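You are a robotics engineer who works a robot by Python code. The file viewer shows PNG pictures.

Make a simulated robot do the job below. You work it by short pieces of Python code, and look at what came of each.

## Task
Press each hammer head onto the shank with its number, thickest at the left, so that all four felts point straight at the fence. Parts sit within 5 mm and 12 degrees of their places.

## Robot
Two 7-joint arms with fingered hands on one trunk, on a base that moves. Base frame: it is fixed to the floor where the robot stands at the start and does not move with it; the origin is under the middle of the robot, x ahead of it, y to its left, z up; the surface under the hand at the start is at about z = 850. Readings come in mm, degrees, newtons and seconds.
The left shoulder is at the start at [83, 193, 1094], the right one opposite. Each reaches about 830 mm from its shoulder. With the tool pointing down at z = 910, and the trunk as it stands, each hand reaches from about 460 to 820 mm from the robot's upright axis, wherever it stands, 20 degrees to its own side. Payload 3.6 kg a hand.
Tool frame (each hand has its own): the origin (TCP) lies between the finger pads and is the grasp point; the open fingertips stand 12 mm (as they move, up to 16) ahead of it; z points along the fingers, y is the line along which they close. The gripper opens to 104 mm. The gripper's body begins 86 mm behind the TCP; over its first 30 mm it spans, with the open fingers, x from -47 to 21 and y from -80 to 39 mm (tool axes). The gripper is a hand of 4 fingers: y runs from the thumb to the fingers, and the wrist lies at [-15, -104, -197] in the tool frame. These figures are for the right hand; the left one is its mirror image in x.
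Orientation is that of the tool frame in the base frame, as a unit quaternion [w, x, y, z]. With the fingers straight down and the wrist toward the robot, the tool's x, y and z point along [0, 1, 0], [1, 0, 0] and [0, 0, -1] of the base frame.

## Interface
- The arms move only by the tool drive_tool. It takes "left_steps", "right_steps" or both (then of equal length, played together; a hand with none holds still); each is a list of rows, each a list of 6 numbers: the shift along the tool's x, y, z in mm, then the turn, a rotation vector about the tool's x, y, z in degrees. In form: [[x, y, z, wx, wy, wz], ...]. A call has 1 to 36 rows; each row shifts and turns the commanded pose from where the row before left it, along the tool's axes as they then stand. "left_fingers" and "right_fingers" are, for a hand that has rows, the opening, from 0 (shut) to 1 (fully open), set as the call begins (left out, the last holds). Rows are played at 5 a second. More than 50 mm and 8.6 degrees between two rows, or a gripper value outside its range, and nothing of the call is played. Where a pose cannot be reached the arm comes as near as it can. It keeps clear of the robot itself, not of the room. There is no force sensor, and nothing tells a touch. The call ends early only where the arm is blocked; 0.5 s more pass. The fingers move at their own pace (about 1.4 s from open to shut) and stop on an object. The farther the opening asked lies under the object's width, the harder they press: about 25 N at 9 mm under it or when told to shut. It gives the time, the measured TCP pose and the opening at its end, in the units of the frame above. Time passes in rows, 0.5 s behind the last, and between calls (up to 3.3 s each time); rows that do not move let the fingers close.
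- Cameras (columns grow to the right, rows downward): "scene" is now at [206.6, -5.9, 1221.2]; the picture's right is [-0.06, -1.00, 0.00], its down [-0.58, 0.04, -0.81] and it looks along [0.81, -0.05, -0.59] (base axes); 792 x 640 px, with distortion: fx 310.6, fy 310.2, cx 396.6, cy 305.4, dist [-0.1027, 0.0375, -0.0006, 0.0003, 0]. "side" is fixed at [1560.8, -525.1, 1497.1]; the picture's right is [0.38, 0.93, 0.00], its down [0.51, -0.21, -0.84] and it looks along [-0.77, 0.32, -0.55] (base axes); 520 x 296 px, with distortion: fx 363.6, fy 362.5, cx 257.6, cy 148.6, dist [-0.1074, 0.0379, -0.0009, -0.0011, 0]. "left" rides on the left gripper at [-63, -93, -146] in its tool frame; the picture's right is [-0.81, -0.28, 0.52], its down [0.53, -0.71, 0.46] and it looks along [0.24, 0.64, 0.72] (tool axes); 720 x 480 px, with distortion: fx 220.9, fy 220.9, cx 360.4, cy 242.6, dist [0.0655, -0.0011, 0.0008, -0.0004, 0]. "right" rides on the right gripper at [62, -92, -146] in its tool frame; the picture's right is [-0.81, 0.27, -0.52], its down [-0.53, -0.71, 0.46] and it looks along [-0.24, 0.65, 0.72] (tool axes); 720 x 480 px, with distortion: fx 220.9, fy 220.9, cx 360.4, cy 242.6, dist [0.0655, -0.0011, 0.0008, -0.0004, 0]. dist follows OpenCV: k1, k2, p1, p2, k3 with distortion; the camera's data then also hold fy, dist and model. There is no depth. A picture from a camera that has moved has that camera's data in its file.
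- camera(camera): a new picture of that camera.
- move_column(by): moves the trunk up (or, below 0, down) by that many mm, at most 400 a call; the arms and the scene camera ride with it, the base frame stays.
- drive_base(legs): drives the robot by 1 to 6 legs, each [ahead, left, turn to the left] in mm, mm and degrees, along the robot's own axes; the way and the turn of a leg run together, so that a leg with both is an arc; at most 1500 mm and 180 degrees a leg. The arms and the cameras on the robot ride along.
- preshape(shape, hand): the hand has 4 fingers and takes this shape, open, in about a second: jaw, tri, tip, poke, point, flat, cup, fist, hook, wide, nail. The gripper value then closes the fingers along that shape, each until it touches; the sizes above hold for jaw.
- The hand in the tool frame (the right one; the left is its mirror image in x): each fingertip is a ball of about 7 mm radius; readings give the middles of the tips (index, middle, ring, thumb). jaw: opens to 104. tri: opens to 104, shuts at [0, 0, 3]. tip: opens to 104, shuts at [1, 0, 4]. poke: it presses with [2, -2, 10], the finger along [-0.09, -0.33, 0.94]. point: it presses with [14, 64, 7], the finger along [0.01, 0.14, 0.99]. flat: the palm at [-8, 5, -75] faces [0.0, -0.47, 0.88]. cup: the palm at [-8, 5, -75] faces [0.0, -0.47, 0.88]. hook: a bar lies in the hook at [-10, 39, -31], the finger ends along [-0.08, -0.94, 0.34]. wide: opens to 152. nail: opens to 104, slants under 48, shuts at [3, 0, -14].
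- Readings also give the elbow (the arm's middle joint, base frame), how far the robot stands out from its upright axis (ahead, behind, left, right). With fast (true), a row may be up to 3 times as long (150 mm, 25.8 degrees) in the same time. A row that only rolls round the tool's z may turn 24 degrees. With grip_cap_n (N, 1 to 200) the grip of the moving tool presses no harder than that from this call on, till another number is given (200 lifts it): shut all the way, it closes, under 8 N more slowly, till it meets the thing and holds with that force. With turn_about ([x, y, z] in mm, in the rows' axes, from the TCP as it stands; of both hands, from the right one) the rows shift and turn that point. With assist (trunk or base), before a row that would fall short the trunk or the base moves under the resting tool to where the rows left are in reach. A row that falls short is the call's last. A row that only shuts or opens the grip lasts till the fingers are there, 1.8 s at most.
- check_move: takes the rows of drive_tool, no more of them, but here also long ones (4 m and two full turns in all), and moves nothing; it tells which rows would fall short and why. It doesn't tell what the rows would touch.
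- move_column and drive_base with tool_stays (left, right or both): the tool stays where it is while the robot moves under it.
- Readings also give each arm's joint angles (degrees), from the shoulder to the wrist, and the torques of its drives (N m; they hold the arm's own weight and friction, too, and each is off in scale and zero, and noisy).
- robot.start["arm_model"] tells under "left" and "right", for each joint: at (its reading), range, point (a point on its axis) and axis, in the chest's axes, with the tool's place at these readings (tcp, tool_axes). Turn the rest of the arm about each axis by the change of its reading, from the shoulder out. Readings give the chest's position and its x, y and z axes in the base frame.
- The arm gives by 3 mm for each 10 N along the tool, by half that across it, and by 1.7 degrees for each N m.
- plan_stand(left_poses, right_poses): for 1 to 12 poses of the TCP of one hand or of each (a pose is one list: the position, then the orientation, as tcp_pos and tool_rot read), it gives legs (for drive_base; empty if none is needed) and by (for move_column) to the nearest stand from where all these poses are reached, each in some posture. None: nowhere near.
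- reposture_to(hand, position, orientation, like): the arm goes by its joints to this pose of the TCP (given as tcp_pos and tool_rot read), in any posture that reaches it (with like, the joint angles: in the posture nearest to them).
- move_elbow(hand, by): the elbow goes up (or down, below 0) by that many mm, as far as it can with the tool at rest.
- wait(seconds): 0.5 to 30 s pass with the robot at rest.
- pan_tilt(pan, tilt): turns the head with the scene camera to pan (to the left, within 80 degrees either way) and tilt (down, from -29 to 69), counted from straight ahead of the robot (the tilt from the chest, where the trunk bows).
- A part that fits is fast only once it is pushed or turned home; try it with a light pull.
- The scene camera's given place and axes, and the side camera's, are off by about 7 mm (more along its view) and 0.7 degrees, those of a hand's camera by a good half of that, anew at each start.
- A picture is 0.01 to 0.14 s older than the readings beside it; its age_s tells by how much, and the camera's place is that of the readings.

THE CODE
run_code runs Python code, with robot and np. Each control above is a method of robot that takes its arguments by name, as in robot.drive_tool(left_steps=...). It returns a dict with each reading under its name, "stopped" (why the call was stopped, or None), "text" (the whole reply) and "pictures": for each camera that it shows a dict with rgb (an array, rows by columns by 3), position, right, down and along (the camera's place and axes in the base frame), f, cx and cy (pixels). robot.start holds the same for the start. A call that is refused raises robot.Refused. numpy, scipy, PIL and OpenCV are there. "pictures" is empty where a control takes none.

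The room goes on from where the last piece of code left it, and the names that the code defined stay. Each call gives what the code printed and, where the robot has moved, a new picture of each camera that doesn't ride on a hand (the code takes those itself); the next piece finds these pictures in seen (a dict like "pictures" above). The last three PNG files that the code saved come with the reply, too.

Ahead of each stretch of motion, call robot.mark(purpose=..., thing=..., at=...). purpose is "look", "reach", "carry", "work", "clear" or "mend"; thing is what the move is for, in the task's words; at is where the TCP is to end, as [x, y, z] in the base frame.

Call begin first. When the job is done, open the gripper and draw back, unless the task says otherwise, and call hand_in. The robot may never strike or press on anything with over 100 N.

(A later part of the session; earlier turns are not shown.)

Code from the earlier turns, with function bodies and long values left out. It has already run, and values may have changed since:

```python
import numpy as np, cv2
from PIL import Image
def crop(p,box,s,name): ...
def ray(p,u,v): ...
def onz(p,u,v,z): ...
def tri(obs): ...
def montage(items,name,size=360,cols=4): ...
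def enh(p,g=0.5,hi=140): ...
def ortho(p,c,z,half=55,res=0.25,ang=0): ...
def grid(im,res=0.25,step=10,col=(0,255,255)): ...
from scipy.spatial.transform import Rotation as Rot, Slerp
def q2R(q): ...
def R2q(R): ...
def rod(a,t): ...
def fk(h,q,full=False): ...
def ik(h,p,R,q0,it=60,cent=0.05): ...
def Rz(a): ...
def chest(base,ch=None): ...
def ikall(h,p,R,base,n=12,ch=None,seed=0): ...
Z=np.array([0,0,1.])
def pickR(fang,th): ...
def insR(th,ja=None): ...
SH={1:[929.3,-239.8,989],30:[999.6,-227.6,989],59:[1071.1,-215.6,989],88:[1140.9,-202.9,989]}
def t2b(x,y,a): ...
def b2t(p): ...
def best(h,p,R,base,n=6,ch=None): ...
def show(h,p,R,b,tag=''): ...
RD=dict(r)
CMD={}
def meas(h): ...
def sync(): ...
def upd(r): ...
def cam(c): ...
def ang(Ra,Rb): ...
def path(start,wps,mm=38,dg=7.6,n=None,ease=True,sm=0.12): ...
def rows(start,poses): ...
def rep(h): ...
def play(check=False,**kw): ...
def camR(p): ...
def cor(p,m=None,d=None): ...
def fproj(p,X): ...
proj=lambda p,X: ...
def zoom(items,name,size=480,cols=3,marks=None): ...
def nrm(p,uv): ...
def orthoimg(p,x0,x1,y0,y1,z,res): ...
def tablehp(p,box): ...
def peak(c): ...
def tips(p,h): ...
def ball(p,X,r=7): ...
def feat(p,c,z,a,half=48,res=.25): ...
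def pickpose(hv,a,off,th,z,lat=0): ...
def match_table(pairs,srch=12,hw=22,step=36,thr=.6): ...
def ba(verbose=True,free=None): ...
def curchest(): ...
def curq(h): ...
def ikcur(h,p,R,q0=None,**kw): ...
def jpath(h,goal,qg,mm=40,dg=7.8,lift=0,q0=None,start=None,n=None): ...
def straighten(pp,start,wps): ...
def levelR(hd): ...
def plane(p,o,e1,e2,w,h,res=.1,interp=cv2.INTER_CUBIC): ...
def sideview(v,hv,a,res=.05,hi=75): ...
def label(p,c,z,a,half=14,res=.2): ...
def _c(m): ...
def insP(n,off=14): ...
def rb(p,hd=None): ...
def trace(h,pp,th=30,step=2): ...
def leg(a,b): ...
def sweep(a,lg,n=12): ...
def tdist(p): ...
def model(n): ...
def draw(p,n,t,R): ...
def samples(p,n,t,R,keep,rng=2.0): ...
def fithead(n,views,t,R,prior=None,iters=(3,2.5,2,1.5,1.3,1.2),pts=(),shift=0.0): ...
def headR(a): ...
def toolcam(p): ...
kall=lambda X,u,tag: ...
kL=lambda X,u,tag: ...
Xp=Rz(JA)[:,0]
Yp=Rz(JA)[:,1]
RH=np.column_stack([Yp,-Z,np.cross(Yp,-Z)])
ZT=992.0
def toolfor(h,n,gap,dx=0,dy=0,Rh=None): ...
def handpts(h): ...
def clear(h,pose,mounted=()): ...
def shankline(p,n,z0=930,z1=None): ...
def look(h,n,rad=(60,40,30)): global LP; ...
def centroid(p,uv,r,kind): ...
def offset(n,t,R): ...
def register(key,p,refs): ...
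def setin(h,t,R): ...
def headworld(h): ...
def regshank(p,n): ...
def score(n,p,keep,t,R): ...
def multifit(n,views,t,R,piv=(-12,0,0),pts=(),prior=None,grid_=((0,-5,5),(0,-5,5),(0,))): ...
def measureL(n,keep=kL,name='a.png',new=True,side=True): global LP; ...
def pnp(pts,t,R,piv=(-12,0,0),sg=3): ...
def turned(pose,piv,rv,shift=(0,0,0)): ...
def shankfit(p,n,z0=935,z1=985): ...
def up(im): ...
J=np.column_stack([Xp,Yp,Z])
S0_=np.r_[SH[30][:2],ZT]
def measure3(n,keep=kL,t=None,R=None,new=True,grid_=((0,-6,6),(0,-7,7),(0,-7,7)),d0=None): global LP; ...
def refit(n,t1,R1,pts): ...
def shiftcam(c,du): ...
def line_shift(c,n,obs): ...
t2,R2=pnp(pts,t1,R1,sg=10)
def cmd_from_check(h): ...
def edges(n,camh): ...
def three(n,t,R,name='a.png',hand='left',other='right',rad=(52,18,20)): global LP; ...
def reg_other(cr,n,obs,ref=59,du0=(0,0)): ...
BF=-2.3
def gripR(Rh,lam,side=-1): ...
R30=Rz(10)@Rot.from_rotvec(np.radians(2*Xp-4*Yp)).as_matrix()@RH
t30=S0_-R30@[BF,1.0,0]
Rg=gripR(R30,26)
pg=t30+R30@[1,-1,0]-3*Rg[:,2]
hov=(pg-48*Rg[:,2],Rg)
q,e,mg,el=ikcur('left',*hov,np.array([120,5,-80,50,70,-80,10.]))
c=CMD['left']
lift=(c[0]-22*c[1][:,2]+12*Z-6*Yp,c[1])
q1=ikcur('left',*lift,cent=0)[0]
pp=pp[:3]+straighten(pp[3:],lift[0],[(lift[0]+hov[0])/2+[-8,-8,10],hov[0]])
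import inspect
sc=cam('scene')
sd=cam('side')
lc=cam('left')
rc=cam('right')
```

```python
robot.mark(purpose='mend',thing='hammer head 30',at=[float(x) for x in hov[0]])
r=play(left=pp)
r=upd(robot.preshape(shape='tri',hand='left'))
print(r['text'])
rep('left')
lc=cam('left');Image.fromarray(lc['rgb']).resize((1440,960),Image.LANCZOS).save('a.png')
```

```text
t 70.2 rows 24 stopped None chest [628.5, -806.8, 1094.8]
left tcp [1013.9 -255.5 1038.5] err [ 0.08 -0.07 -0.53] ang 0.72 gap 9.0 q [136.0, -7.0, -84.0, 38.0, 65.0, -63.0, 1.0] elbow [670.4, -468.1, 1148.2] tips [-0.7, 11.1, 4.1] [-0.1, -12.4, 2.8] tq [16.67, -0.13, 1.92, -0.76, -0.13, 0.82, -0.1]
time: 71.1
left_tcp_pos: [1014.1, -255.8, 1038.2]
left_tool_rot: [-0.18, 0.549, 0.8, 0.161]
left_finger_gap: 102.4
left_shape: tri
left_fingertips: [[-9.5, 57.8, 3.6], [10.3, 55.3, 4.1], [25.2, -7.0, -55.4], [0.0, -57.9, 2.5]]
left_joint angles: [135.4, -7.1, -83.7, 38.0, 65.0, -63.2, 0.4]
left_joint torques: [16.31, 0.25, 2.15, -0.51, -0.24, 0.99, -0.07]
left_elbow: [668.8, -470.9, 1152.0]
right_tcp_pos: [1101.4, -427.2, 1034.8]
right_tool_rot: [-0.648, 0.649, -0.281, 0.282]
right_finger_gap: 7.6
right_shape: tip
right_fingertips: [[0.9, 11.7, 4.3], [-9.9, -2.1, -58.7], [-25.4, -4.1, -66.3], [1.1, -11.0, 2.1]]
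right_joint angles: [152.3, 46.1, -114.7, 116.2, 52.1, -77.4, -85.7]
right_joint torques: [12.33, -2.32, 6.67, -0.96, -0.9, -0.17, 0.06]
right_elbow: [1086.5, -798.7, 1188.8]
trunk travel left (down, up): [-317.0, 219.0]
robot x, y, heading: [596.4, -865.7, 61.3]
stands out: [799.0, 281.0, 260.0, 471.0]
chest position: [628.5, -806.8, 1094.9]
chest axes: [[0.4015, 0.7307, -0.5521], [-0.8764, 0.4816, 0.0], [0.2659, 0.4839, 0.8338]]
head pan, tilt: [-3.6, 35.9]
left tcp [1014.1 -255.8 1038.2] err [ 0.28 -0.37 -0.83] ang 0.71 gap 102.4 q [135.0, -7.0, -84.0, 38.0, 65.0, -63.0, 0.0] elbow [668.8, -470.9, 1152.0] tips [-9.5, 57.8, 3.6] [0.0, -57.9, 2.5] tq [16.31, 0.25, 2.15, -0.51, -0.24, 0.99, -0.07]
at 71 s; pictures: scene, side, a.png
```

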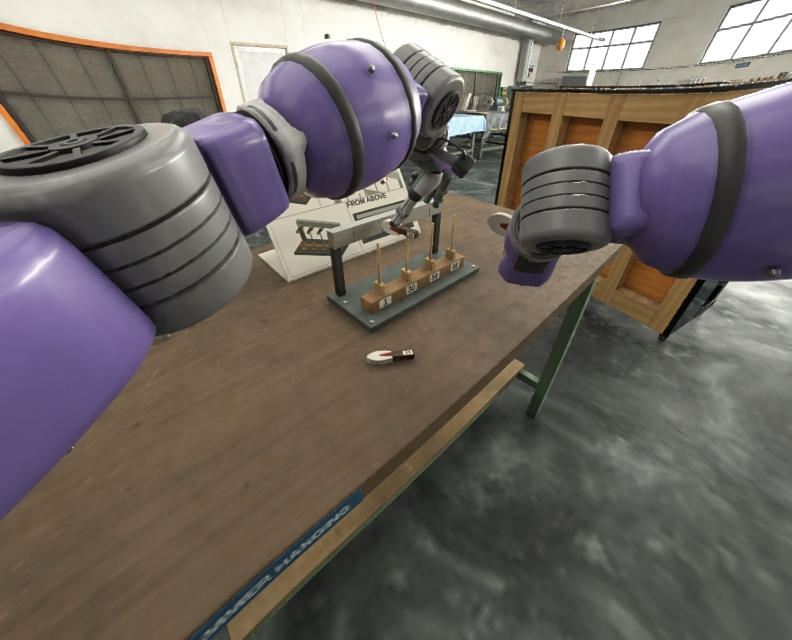

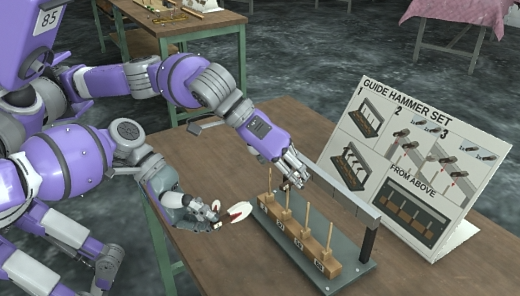

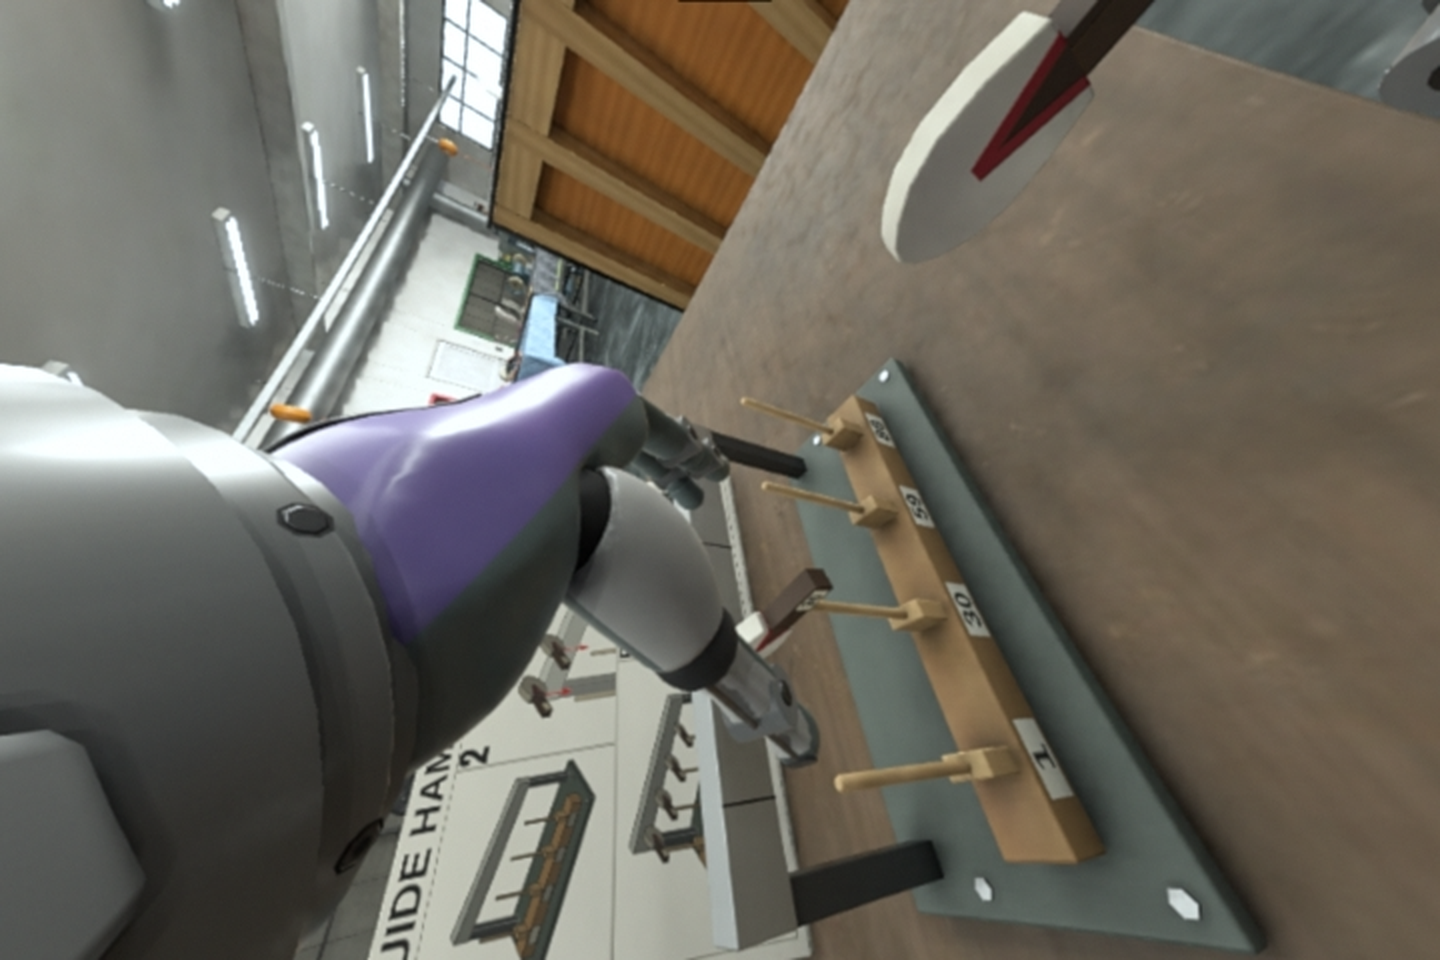

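```python
sc=cam('scene');sd=cam('side');lc=cam('left')
cs=cor(sc);cd=cor(sd);cl=regshank(lc,30)
print(lc.get('d'))
S_=np.r_[SH[30][:2],ZT]
it=[(enh(cl,.8,220),proj(cl,S_+12*Yp)[0],40),(enh(cs,.8,220),proj(cs,S_+12*Yp)[0],24),(cd,proj(cd,S_+9*Yp)[0],18)]
zoom(it+[(a,b,c,draw(a,30,t30,R30)+shankline(a,30,905)) for a,b,c in it],'a.png',600,3)
offset(30,t30,R30)
```

```text
[-0.1  1.   0.   0.   0.   0. ]
mouth dX -0.09 dY 2.50 gap -4.90 | rot about X 2.3 Y -3.8 Z 10.0
at 71 s; pictures: a.png
```

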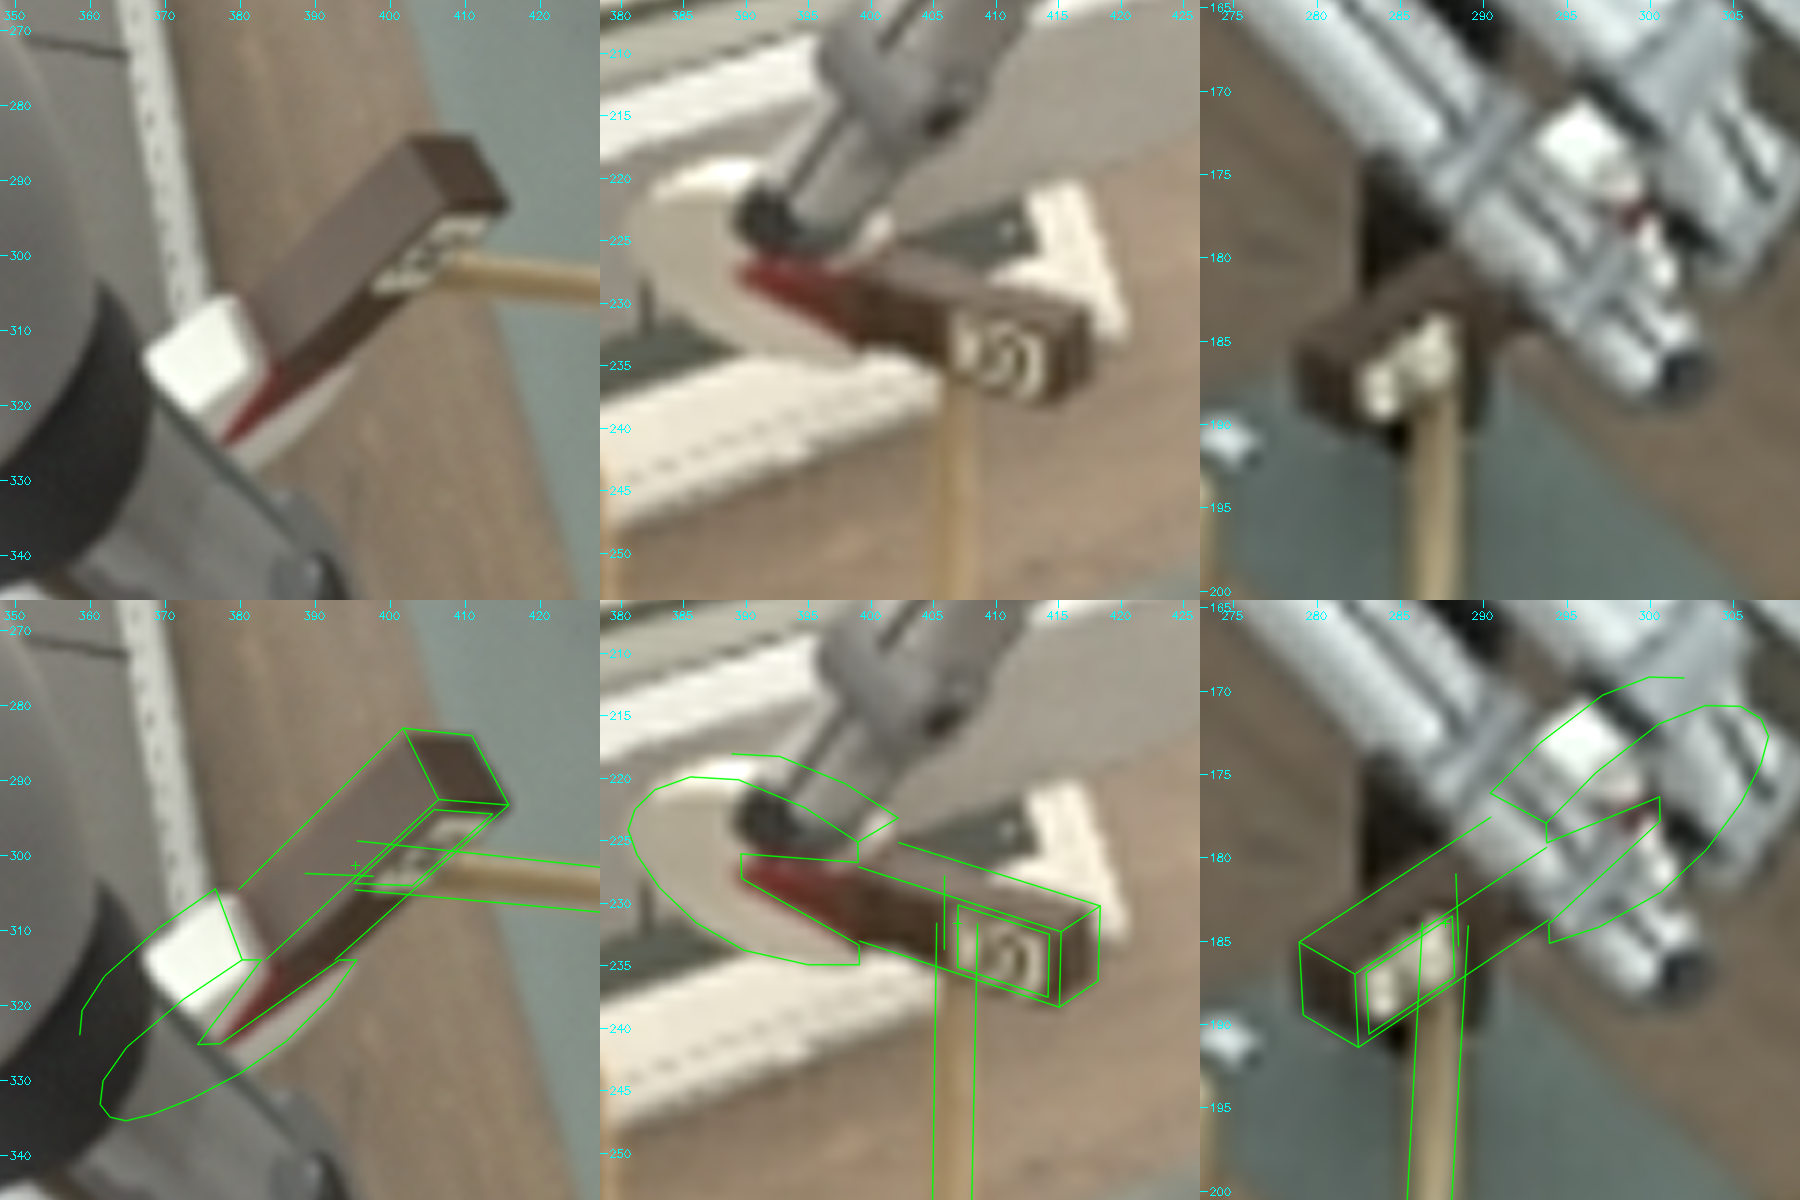

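```python
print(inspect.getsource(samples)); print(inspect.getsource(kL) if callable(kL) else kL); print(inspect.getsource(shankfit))
k1=lambda X,tag: (X[0]<17)
```

```text
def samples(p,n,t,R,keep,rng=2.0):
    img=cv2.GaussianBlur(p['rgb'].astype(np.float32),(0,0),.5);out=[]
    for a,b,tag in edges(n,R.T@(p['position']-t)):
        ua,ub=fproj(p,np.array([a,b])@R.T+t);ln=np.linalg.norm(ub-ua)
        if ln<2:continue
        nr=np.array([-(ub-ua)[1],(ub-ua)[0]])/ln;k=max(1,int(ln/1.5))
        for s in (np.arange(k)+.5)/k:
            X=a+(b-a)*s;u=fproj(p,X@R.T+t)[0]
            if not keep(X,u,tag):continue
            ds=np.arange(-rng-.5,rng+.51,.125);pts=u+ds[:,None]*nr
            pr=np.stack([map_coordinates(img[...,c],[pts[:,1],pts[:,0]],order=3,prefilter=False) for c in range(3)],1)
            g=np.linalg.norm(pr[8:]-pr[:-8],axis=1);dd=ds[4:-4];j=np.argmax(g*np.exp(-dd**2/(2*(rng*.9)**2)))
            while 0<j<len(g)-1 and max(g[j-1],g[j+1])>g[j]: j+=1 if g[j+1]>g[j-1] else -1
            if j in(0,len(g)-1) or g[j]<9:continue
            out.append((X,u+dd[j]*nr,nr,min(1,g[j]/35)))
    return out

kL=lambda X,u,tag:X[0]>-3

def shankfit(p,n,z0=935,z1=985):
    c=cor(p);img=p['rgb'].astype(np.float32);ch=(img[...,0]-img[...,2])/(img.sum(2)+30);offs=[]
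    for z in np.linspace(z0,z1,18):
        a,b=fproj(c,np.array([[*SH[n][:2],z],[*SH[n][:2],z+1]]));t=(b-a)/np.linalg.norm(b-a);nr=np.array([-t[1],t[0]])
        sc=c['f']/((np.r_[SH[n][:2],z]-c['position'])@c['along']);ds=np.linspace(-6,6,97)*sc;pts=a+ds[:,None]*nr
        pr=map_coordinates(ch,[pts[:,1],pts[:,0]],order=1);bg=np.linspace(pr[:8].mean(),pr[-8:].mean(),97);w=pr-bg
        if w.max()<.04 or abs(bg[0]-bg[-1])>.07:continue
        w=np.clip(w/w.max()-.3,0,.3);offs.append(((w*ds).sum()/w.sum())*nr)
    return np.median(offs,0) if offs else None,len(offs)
at 71 s; pictures: none, as the robot has not moved
```

```python
for P_,nm in((sc,'scene'),(lc,'left')):
    for n in (1,30,59,88):
        print(nm,n,shankfit(P_,n,935,975))
cs=regshank(sc,30)
kA=lambda X,u,tag: X[0]<22 and tag!='label'
kB=lambda X,u,tag: (X[0]<10 or X[1]>-2) and tag!='label'
print(set(e[2] for e in edges(30,R30.T@(cl['position']-t30))))
ta,Ra=multifit(30,[(cl,kA),(cs,kB)],t30,R30)
offset(30,ta,Ra)
it=[(enh(cl,.8,220),proj(cl,S_+12*Yp)[0],40),(enh(cs,.8,220),proj(cs,S_+12*Yp)[0],24),(cd,proj(cd,S_+9*Yp)[0],18)]
zoom([(a,b,c,draw(a,30,ta,Ra)+shankline(a,30,905)) for a,b,c in it],'a.png',600,3)
```

```text
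scene 1 (array([-0.52,  0.02]), 17)
scene 30 (array([-0.43, -0.01]), 15)
scene 59 (array([0.17, 0.01]), 18)
scene 88 (array([-0.2 , -0.02]), 18)
left 1 (array([0.05, 0.39]), 18)
left 30 (array([ 0.  , -0.02]), 17)
left 59 (array([-0.06,  0.22]), 15)
left 88 (array([ 0.07, -0.2 ]), 18)
{'wood', 'woodfar', 'felt', 'label', 'feltfar', 'vee'}
score 102.5 fit n [103, 55] rms 0.47 sd [0.14 0.39 0.28 0.7  0.67 0.57] shift [ 0.  0.  0. -0.]
mouth dX -0.74 dY 1.25 gap -4.54 | rot about X 1.5 Y -8.2 Z 9.0
at 71 s; pictures: a.png
```

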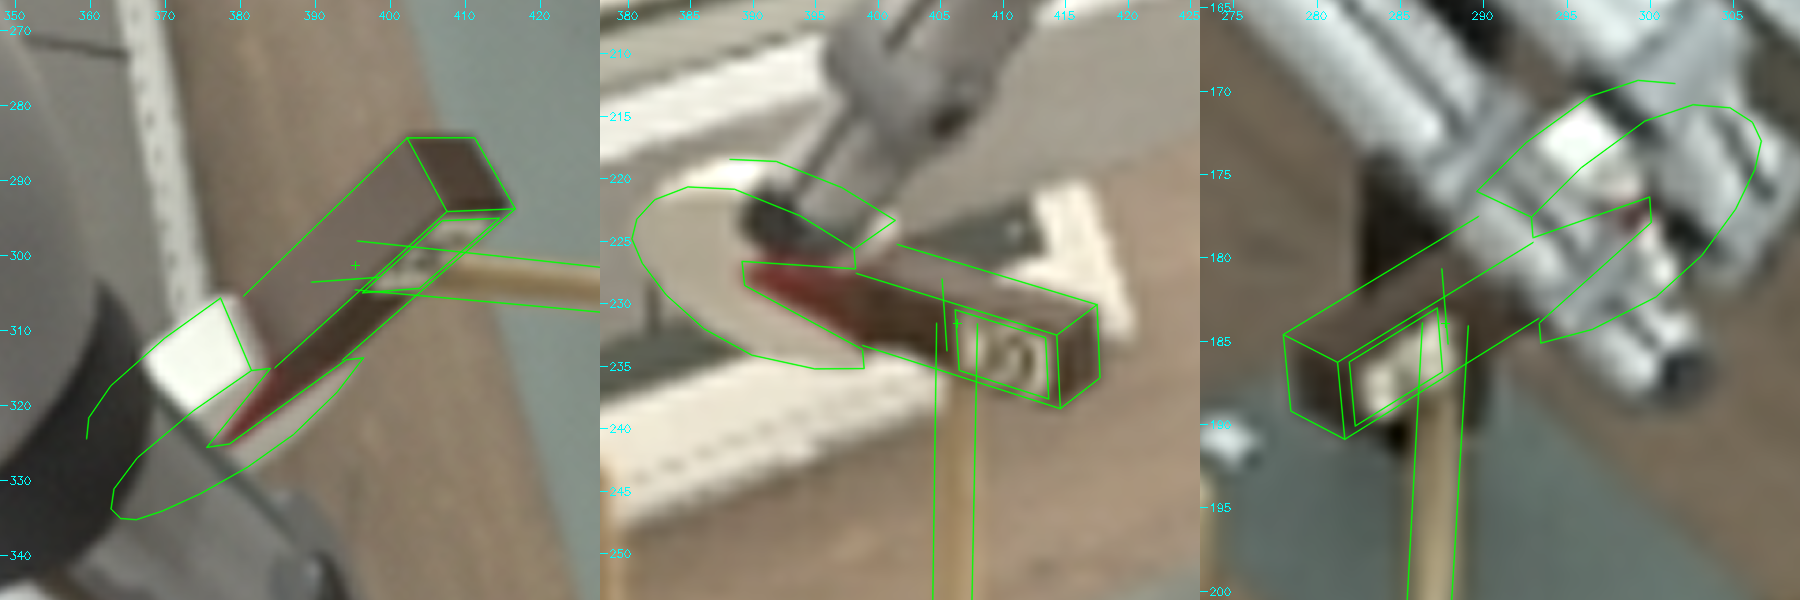

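```python
BF=-2.3
def Rhead(rx,ry,rz): return Rot.from_rotvec(np.radians(rx*Xp+ry*Yp+rz*Z)).as_matrix()@RH
def seat(n,depth,Rh):
    # head origin when bore axis passes through the shank top, with the mouth depth mm below it
    return np.r_[SH[n][:2],ZT]-Rh@np.array([BF,6-depth,0])
R30=Rhead(1.8,-5.5,9.5);t30=seat(30,4.7,R30);offset(30,t30,R30)
print(t30+R30@[-1.5,-1,0],ta+Ra@[-1.5,-1,0])
def gpose(t,R,lam,fc=-1.5,bc=-1,side=-1,zt=3.3):
    Rt=gripR(R,lam,side);return t+R@np.array([fc,bc,0.])-Rt[:,2]*zt,Rt
for lam in (8,12,16,20):
    g=gpose(t30,R30,lam);g2=gpose(seat(30,4.7,RH),RH,lam);g3=(g2[0]-14*Z,g2[1])
    pre=(g[0]-g[1][:,2]*18,g[1])
    pp=path(CMD['left'],[pre,g],mm=12,dg=4)+path(g,[g2],mm=5,dg=3)+path(g2,[g3],mm=4)
    print(lam,len(pp),[ (ikcur('left',*x)[0].round(0).tolist(),round(ikcur('left',*x)[1],1)) for x in (g,g2,g3)])
    print(robot.check_move(left_steps=rows(CMD['left'],pp))['text'][:300])
```

```text
mouth dX 0.05 dY 2.45 gap -4.62 | rot about X 1.8 Y -5.5 Z 9.5
[1009.15 -234.25  994.31] [1008.24 -235.63  994.37]
8 18 [([129.0, -9.0, -63.0, 21.0, 69.0, -60.0, -16.0], np.float64(0.0)), ([132.0, -15.0, -64.0, 4.0, 80.0, -65.0, -36.0], np.float64(30.7)), ([131.0, -15.0, -64.0, 4.0, 80.0, -64.0, -36.0], np.float64(27.8))]
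every row is in reach
left fingertips at the last pose, as now bent (base frame): [[1069.0, -233.0, 978.0], [1062.0, -215.0, 978.0], [1001.0, -219.0, 1040.0], [953.0, -245.0, 981.0]]
12 17 [([128.0, -6.0, -66.0, 29.0, 65.0, -61.0, -10.0], np.float64(0.0)), ([132.0, -16.0, -65.0, 5.0, 78.0, -63.0, -36.0], np.float64(21.4)), ([131.0, -15.0, -65.0, 6.0, 78.0, -62.0, -35.0], np.float64(18.5))]
every row is in reach
left fingertips at the last pose, as now bent (base frame): [[1069.0, -233.0, 977.0], [1062.0, -214.0, 979.0], [1001.0, -223.0, 1042.0], [953.0, -245.0, 981.0]]
16 16 [([127.0, -5.0, -67.0, 35.0, 60.0, -61.0, -7.0], np.float64(0.0)), ([133.0, -17.0, -64.0, 5.0, 73.0, -61.0, -36.0], np.float64(13.2)), ([128.0, -11.0, -64.0, 19.0, 69.0, -62.0, -28.0], np.float64(10.5))]
every row is in reach
left fingertips at the last pose, as now bent (base frame): [[1069.0, -232.0, 977.0], [1062.0, -215.0, 980.0], [1002.0, -228.0, 1042.0], [953.0, -245.0, 981.0]]
20 15 [([126.0, -4.0, -69.0, 39.0, 55.0, -62.0, -4.0], np.float64(0.0)), ([131.0, -15.0, -59.0, 11.0, 64.0, -61.0, -32.0], np.float64(2.6)), ([130.0, -15.0, -59.0, 11.0, 62.0, -60.0, -32.0], np.float64(0.4))]
every row is in reach
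left fingertips at the last pose, as now bent (base frame): [[1069.0, -232.0, 976.0], [1062.0, -215.0, 981.0], [1003.0, -232.0, 1043.0], [953.0, -245.0, 981.0]]
at 71 s; pictures: scene, side
```

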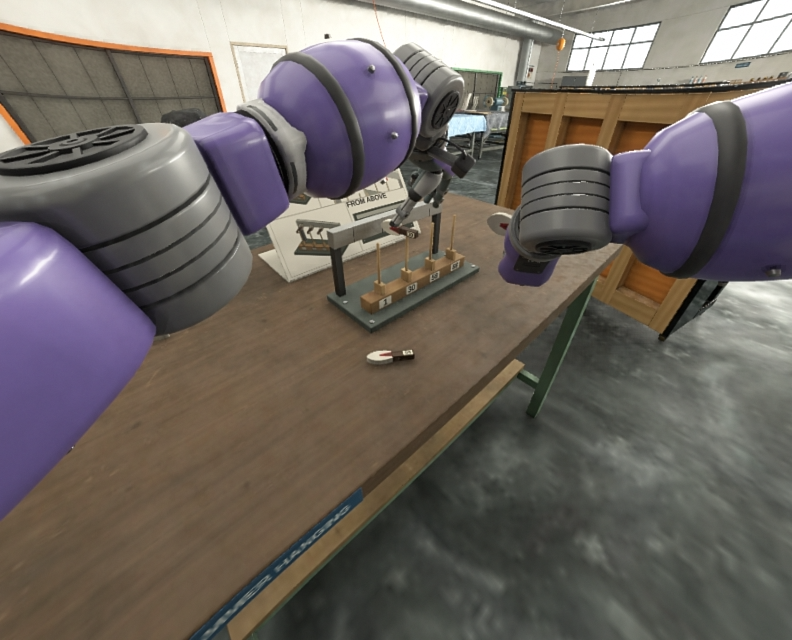

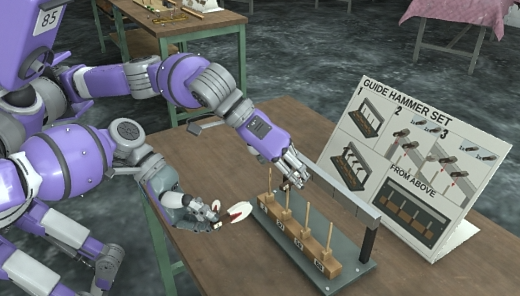

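```python
g=gpose(t30+np.array([-.3,-.3,0]),R30,21,fc=-1.8,bc=-.6)
pre=(g[0]-g[1][:,2]*18,g[1])
pp=path(CMD['left'],[pre,g],mm=9,dg=4)
robot.mark(purpose='reach',thing='hammer head 30',at=[float(x) for x in g[0]])
r=play(left=pp,left_fingers=.24)
print(RD['left_fingertips'])
def tipsin(h,t,R):
    p,Rt=meas(h);return (np.array(RD[h+'_fingertips'])@Rt.T+p-t)@R
print(tipsin('left',t30,R30))
sc=cam('scene');sd=cam('side');lc=cam('left')
cs=regshank(sc,30);cd=cor(sd);cl=regshank(lc,30);print(lc['d'],sc['d'])
it=[(enh(cl,.8,220),proj(cl,S_+5*Yp)[0],50),(enh(cs,.8,220),proj(cs,S_+12*Yp)[0],24),(cd,proj(cd,S_+9*Yp)[0],18)]
zoom(it+[(a,b,c,draw(a,30,t30,R30)+shankline(a,30,905)+[ball(a,x) for x in tips(lc,'left')[[0,1,3]]]) for a,b,c in it],'a.png',600,3)
```

```text
t 73.1 rows 7 stopped None chest [628.5, -806.8, 1094.9]
left tcp [1010.4 -235.3  996.5] err [ 1.27  0.79 -0.44] ang 0.44 gap 24.1 q [130.0, -4.0, -82.0, 38.0, 66.0, -58.0, -1.0] elbow [656.7, -456.9, 1126.7] tips [-8.9, 18.2, 3.9] [-0.6, -21.0, 2.8] tq [17.53, 0.24, 2.12, 0.02, -0.17, 0.88, -0.04]
[[-8.9, 18.2, 3.9], [9.1, 19.1, 4.0], [25.2, -7.0, -55.4], [-0.6, -21.0, 2.8]]
[[ -9.81   3.83 -19.16]
 [  7.    -2.58 -20.16]
 [  0.63 -63.94   5.59]
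 [ -2.34  -0.44  19.99]]
[ 0.28 -1.21  0.    0.    0.    0.  ] [0.97 0.02 0.   0.   0.   0.  ]
at 73 s; pictures: scene, side, a.png
```

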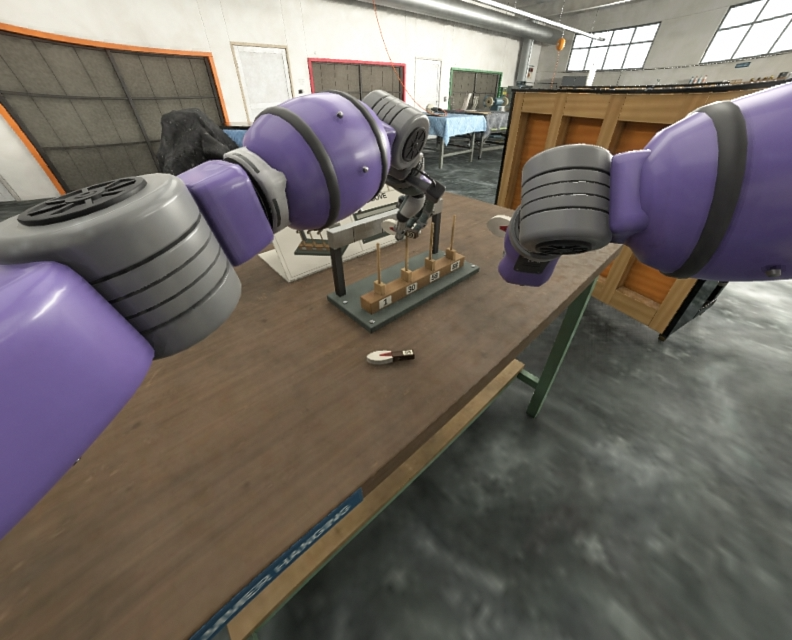

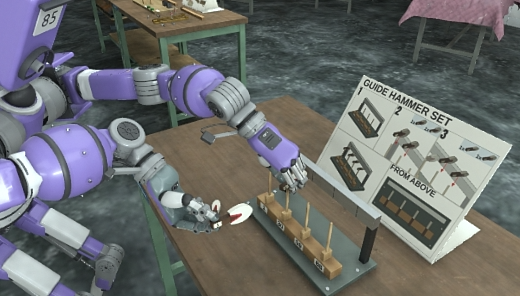

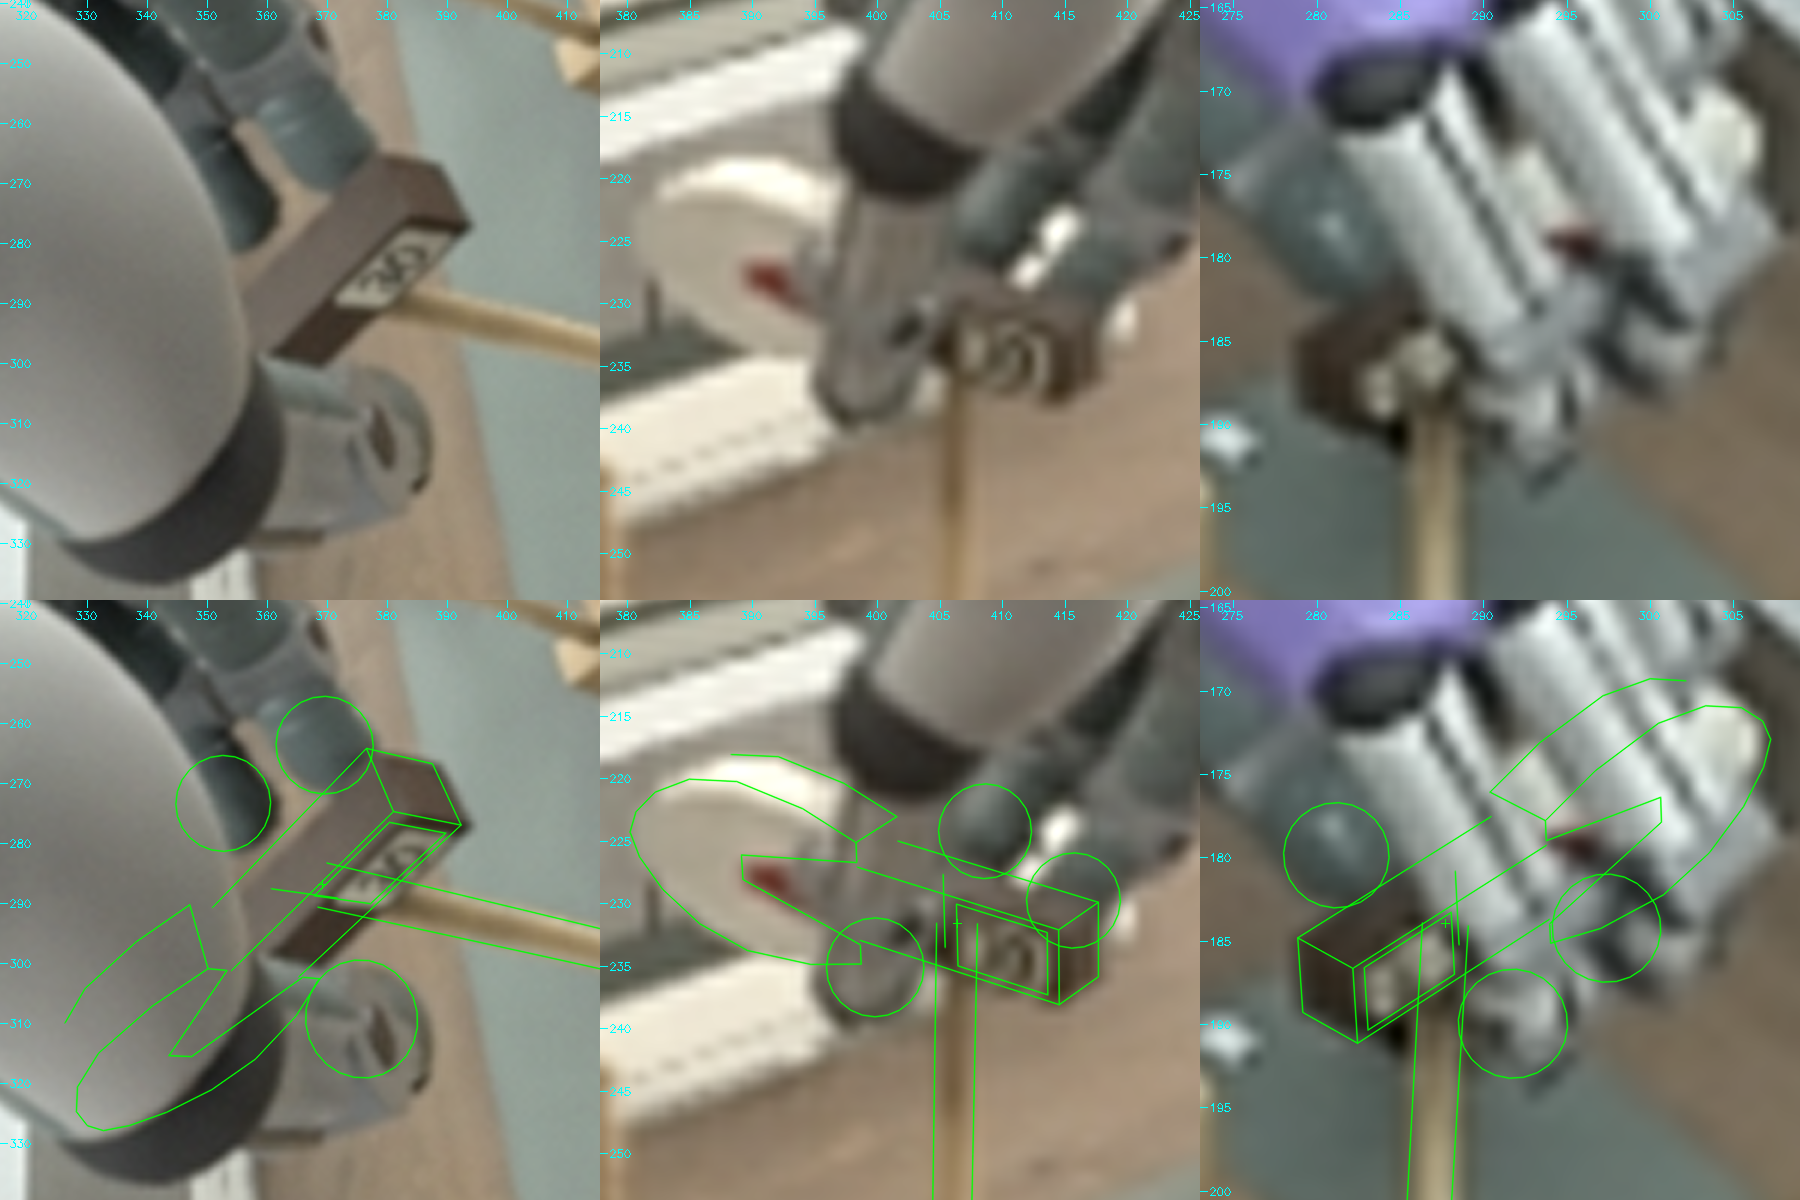

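```python
g0=CMD['left'];g1=(g0[0]+.6*Z,g0[1])
robot.mark(purpose='work',thing='hammer head 30',at=[float(x) for x in g1[0]])
r=play(left=[g1,g1,g1],left_fingers=0.0)
print(RD['left_fingertips']);print(tipsin('left',t30,R30))
def look3(n,t,R,h='left',name='a.png',reg=True,rad=(50,24,18),cen=(5,12,9)):
    global LP,LC
    LP=[cam(h),cam('scene'),cam('side')];S_=np.r_[SH[n][:2],ZT]
    LC=[regshank(LP[0],n) if reg else cor(LP[0]),regshank(LP[1],n) if reg else cor(LP[1]),cor(LP[2])]
    show3(n,t,R,h,name,rad,cen)
def show3(n,t,R,h='left',name='a.png',rad=(50,24,18),cen=(5,12,9)):
    it=[(enh(c,.8,220) if i<2 else c,proj(c,t+R@[cen[i],0,0])[0],rad[i]) for i,c in enumerate(LC)]
    zoom(it+[(a,b,c,draw(a,n,t,R)+shankline(a,n,905)+[ball(a,x) for x in tips(LP[0],h)[[0,1,3]]]) for a,b,c in it],name,600,3)
look3(30,t30,R30)
```

```text
t 75.0 rows 3 stopped None chest [628.4, -806.6, 1094.9]
left tcp [1010.3 -235.1  996.4] err [ 1.17  0.99 -1.14] ang 0.68 gap 4.2 q [130.0, -4.0, -82.0, 38.0, 66.0, -58.0, -1.0] elbow [659.8, -454.3, 1122.6] tips [-9.7, 8.7, 5.0] [0.1, -9.5, 3.0] tq [17.92, -1.04, 2.46, 0.24, 0.11, 1.64, -0.02]
[[-9.7, 8.7, 5.0], [8.2, 8.2, 2.6], [25.0, -6.7, -63.3], [0.1, -9.5, 3.0]]
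[[ -9.92   5.22  -9.57]
 [  5.91  -3.48  -9.23]
 [ -2.13 -71.16   4.97]
 [ -1.43  -0.37   8.53]]
at 75 s; pictures: scene, side, a.png
```

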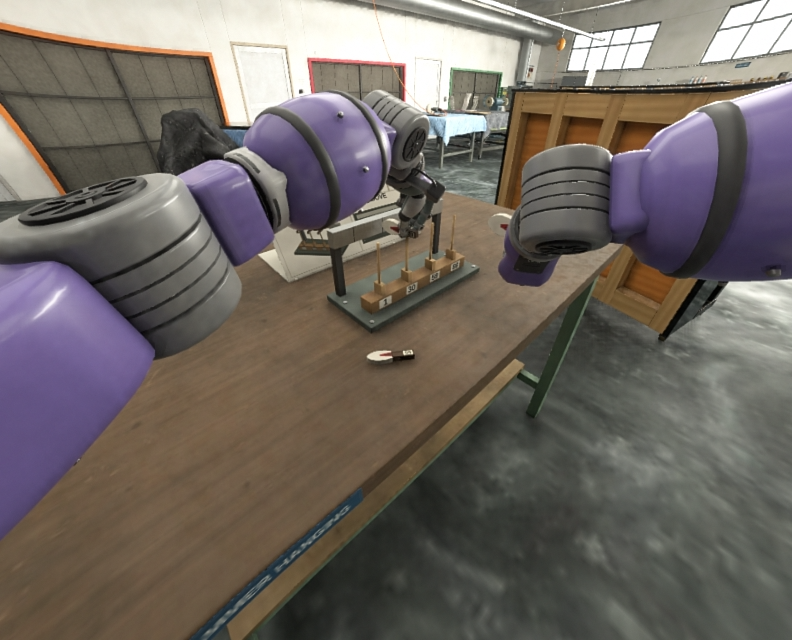

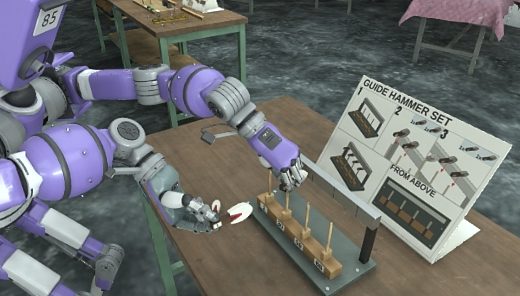

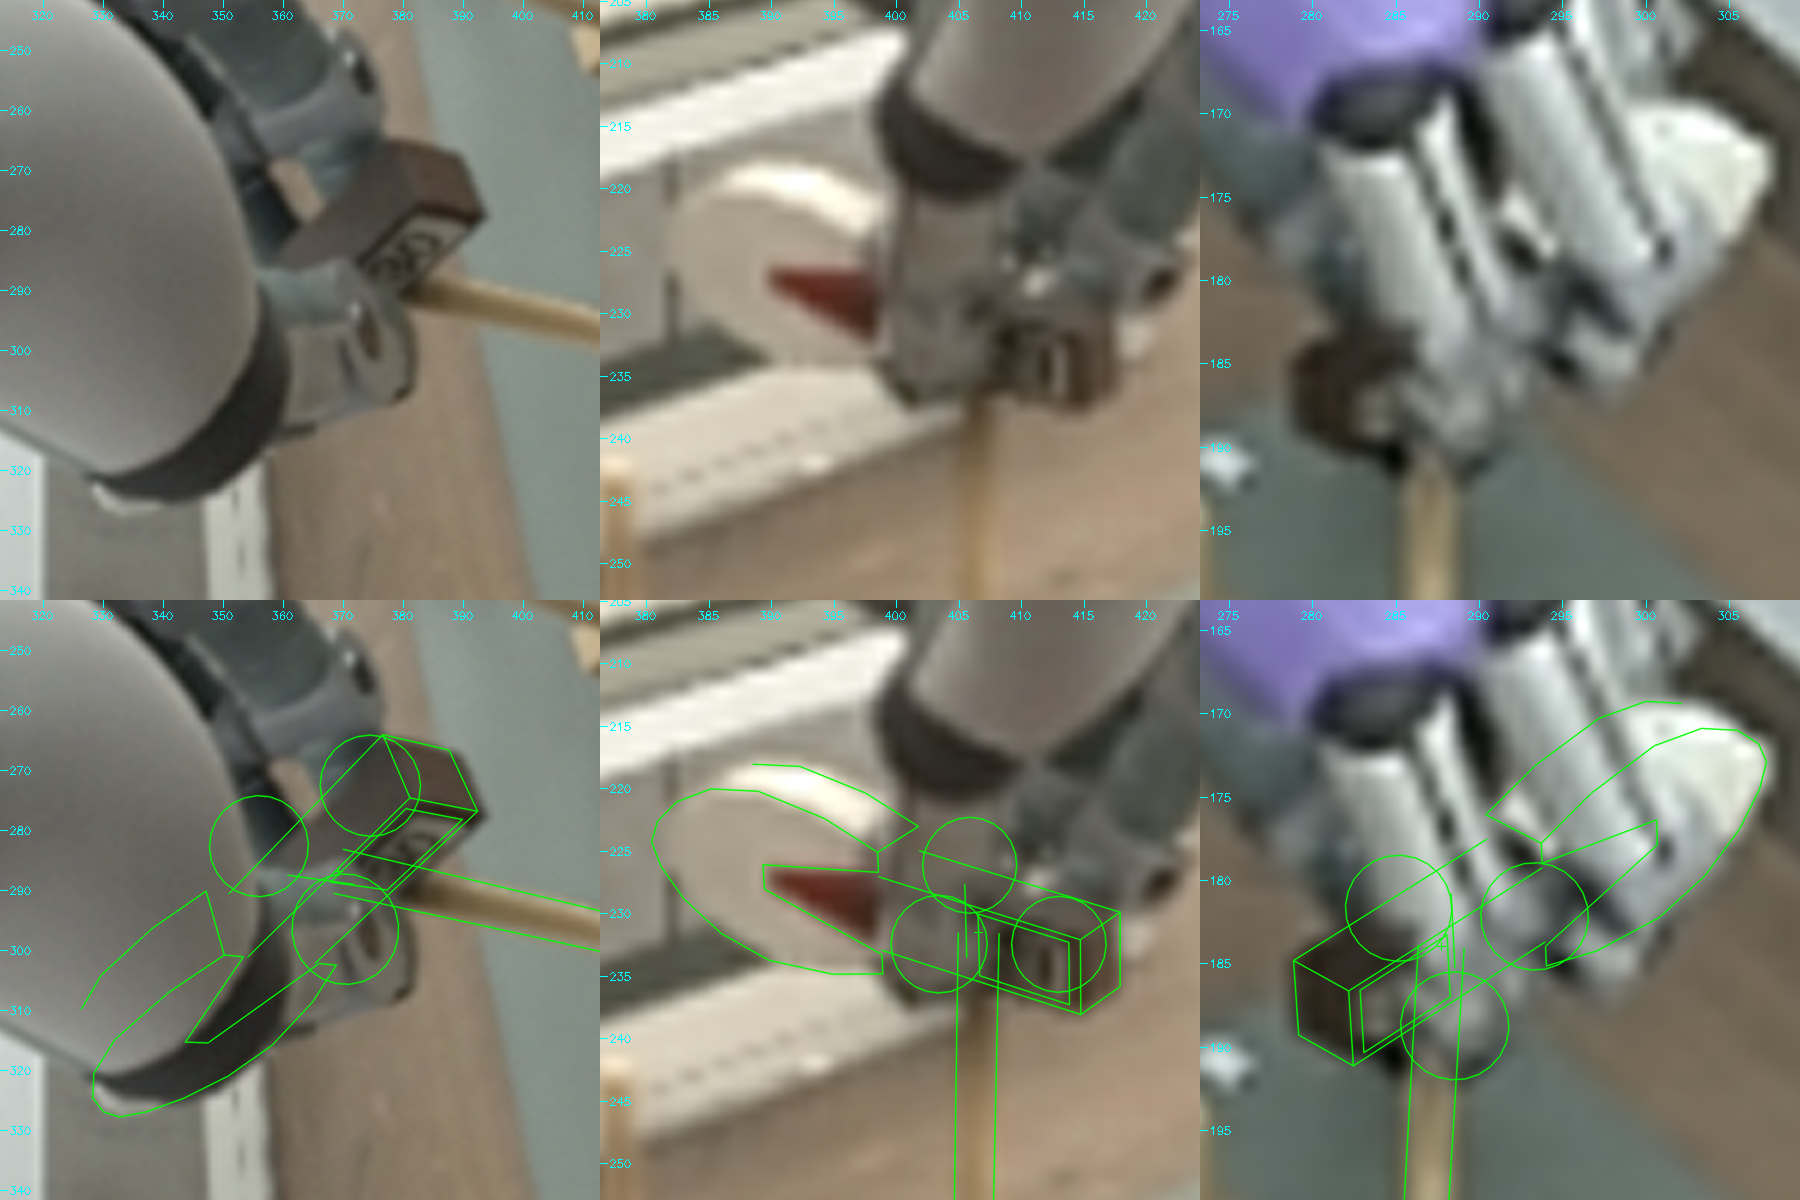

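```python
piv=np.r_[SH[30][:2],ZT-2]
g=CMD['left']
dR=RH@R30.T; rv=np.degrees(Rot.from_matrix(dR).as_rotvec());print(rv@J)
g2=turned(g,piv,rv*0.95,shift=-1.0*Z)
pp=path(g,[g2],mm=3,dg=2.6)
play(left=pp,check=True)
robot.mark(purpose='work',thing='hammer head 30',at=[float(x) for x in g2[0]])
r=play(left=pp)
tS=seat(30,4.7,RH)
print(RD['left_fingertips']);print(tipsin('left',tS,RH))
look3(30,tS,RH)
```

```text
[-1.8  5.5 -9.5]
every row is in reach
left fingertips at the last pose, as now bent (base frame): [[1021.0, -242.0, 988.0], [1017.0, -226.0, 996.0], [1003.0, -236.0, 1063.0], [1000.0, -236.0, 993.0]]
t 76.7 rows 6 stopped None chest [629.0, -806.5, 1094.8]
left tcp [1010.3 -235.6  996.2] err [ 0.69  0.1  -0.41] ang 0.30 gap 4.4 q [132.0, -13.0, -74.0, 16.0, 76.0, -60.0, -28.0] elbow [696.5, -488.3, 1133.1] tips [-9.7, 8.7, 5.0] [0.9, -10.0, 2.8] tq [15.15, -0.88, 0.01, 0.67, 0.62, -0.57, 0.03]
[[-9.7, 8.7, 5.0], [8.9, 9.6, 3.7], [25.2, -4.1, -64.7], [0.9, -10.0, 2.8]]
[[-10.33   5.25  -9.29]
 [  6.56  -2.64 -10.07]
 [ -2.88 -72.33   3.55]
 [ -1.37  -0.61   9.48]]
at 77 s; pictures: scene, side, a.png
```

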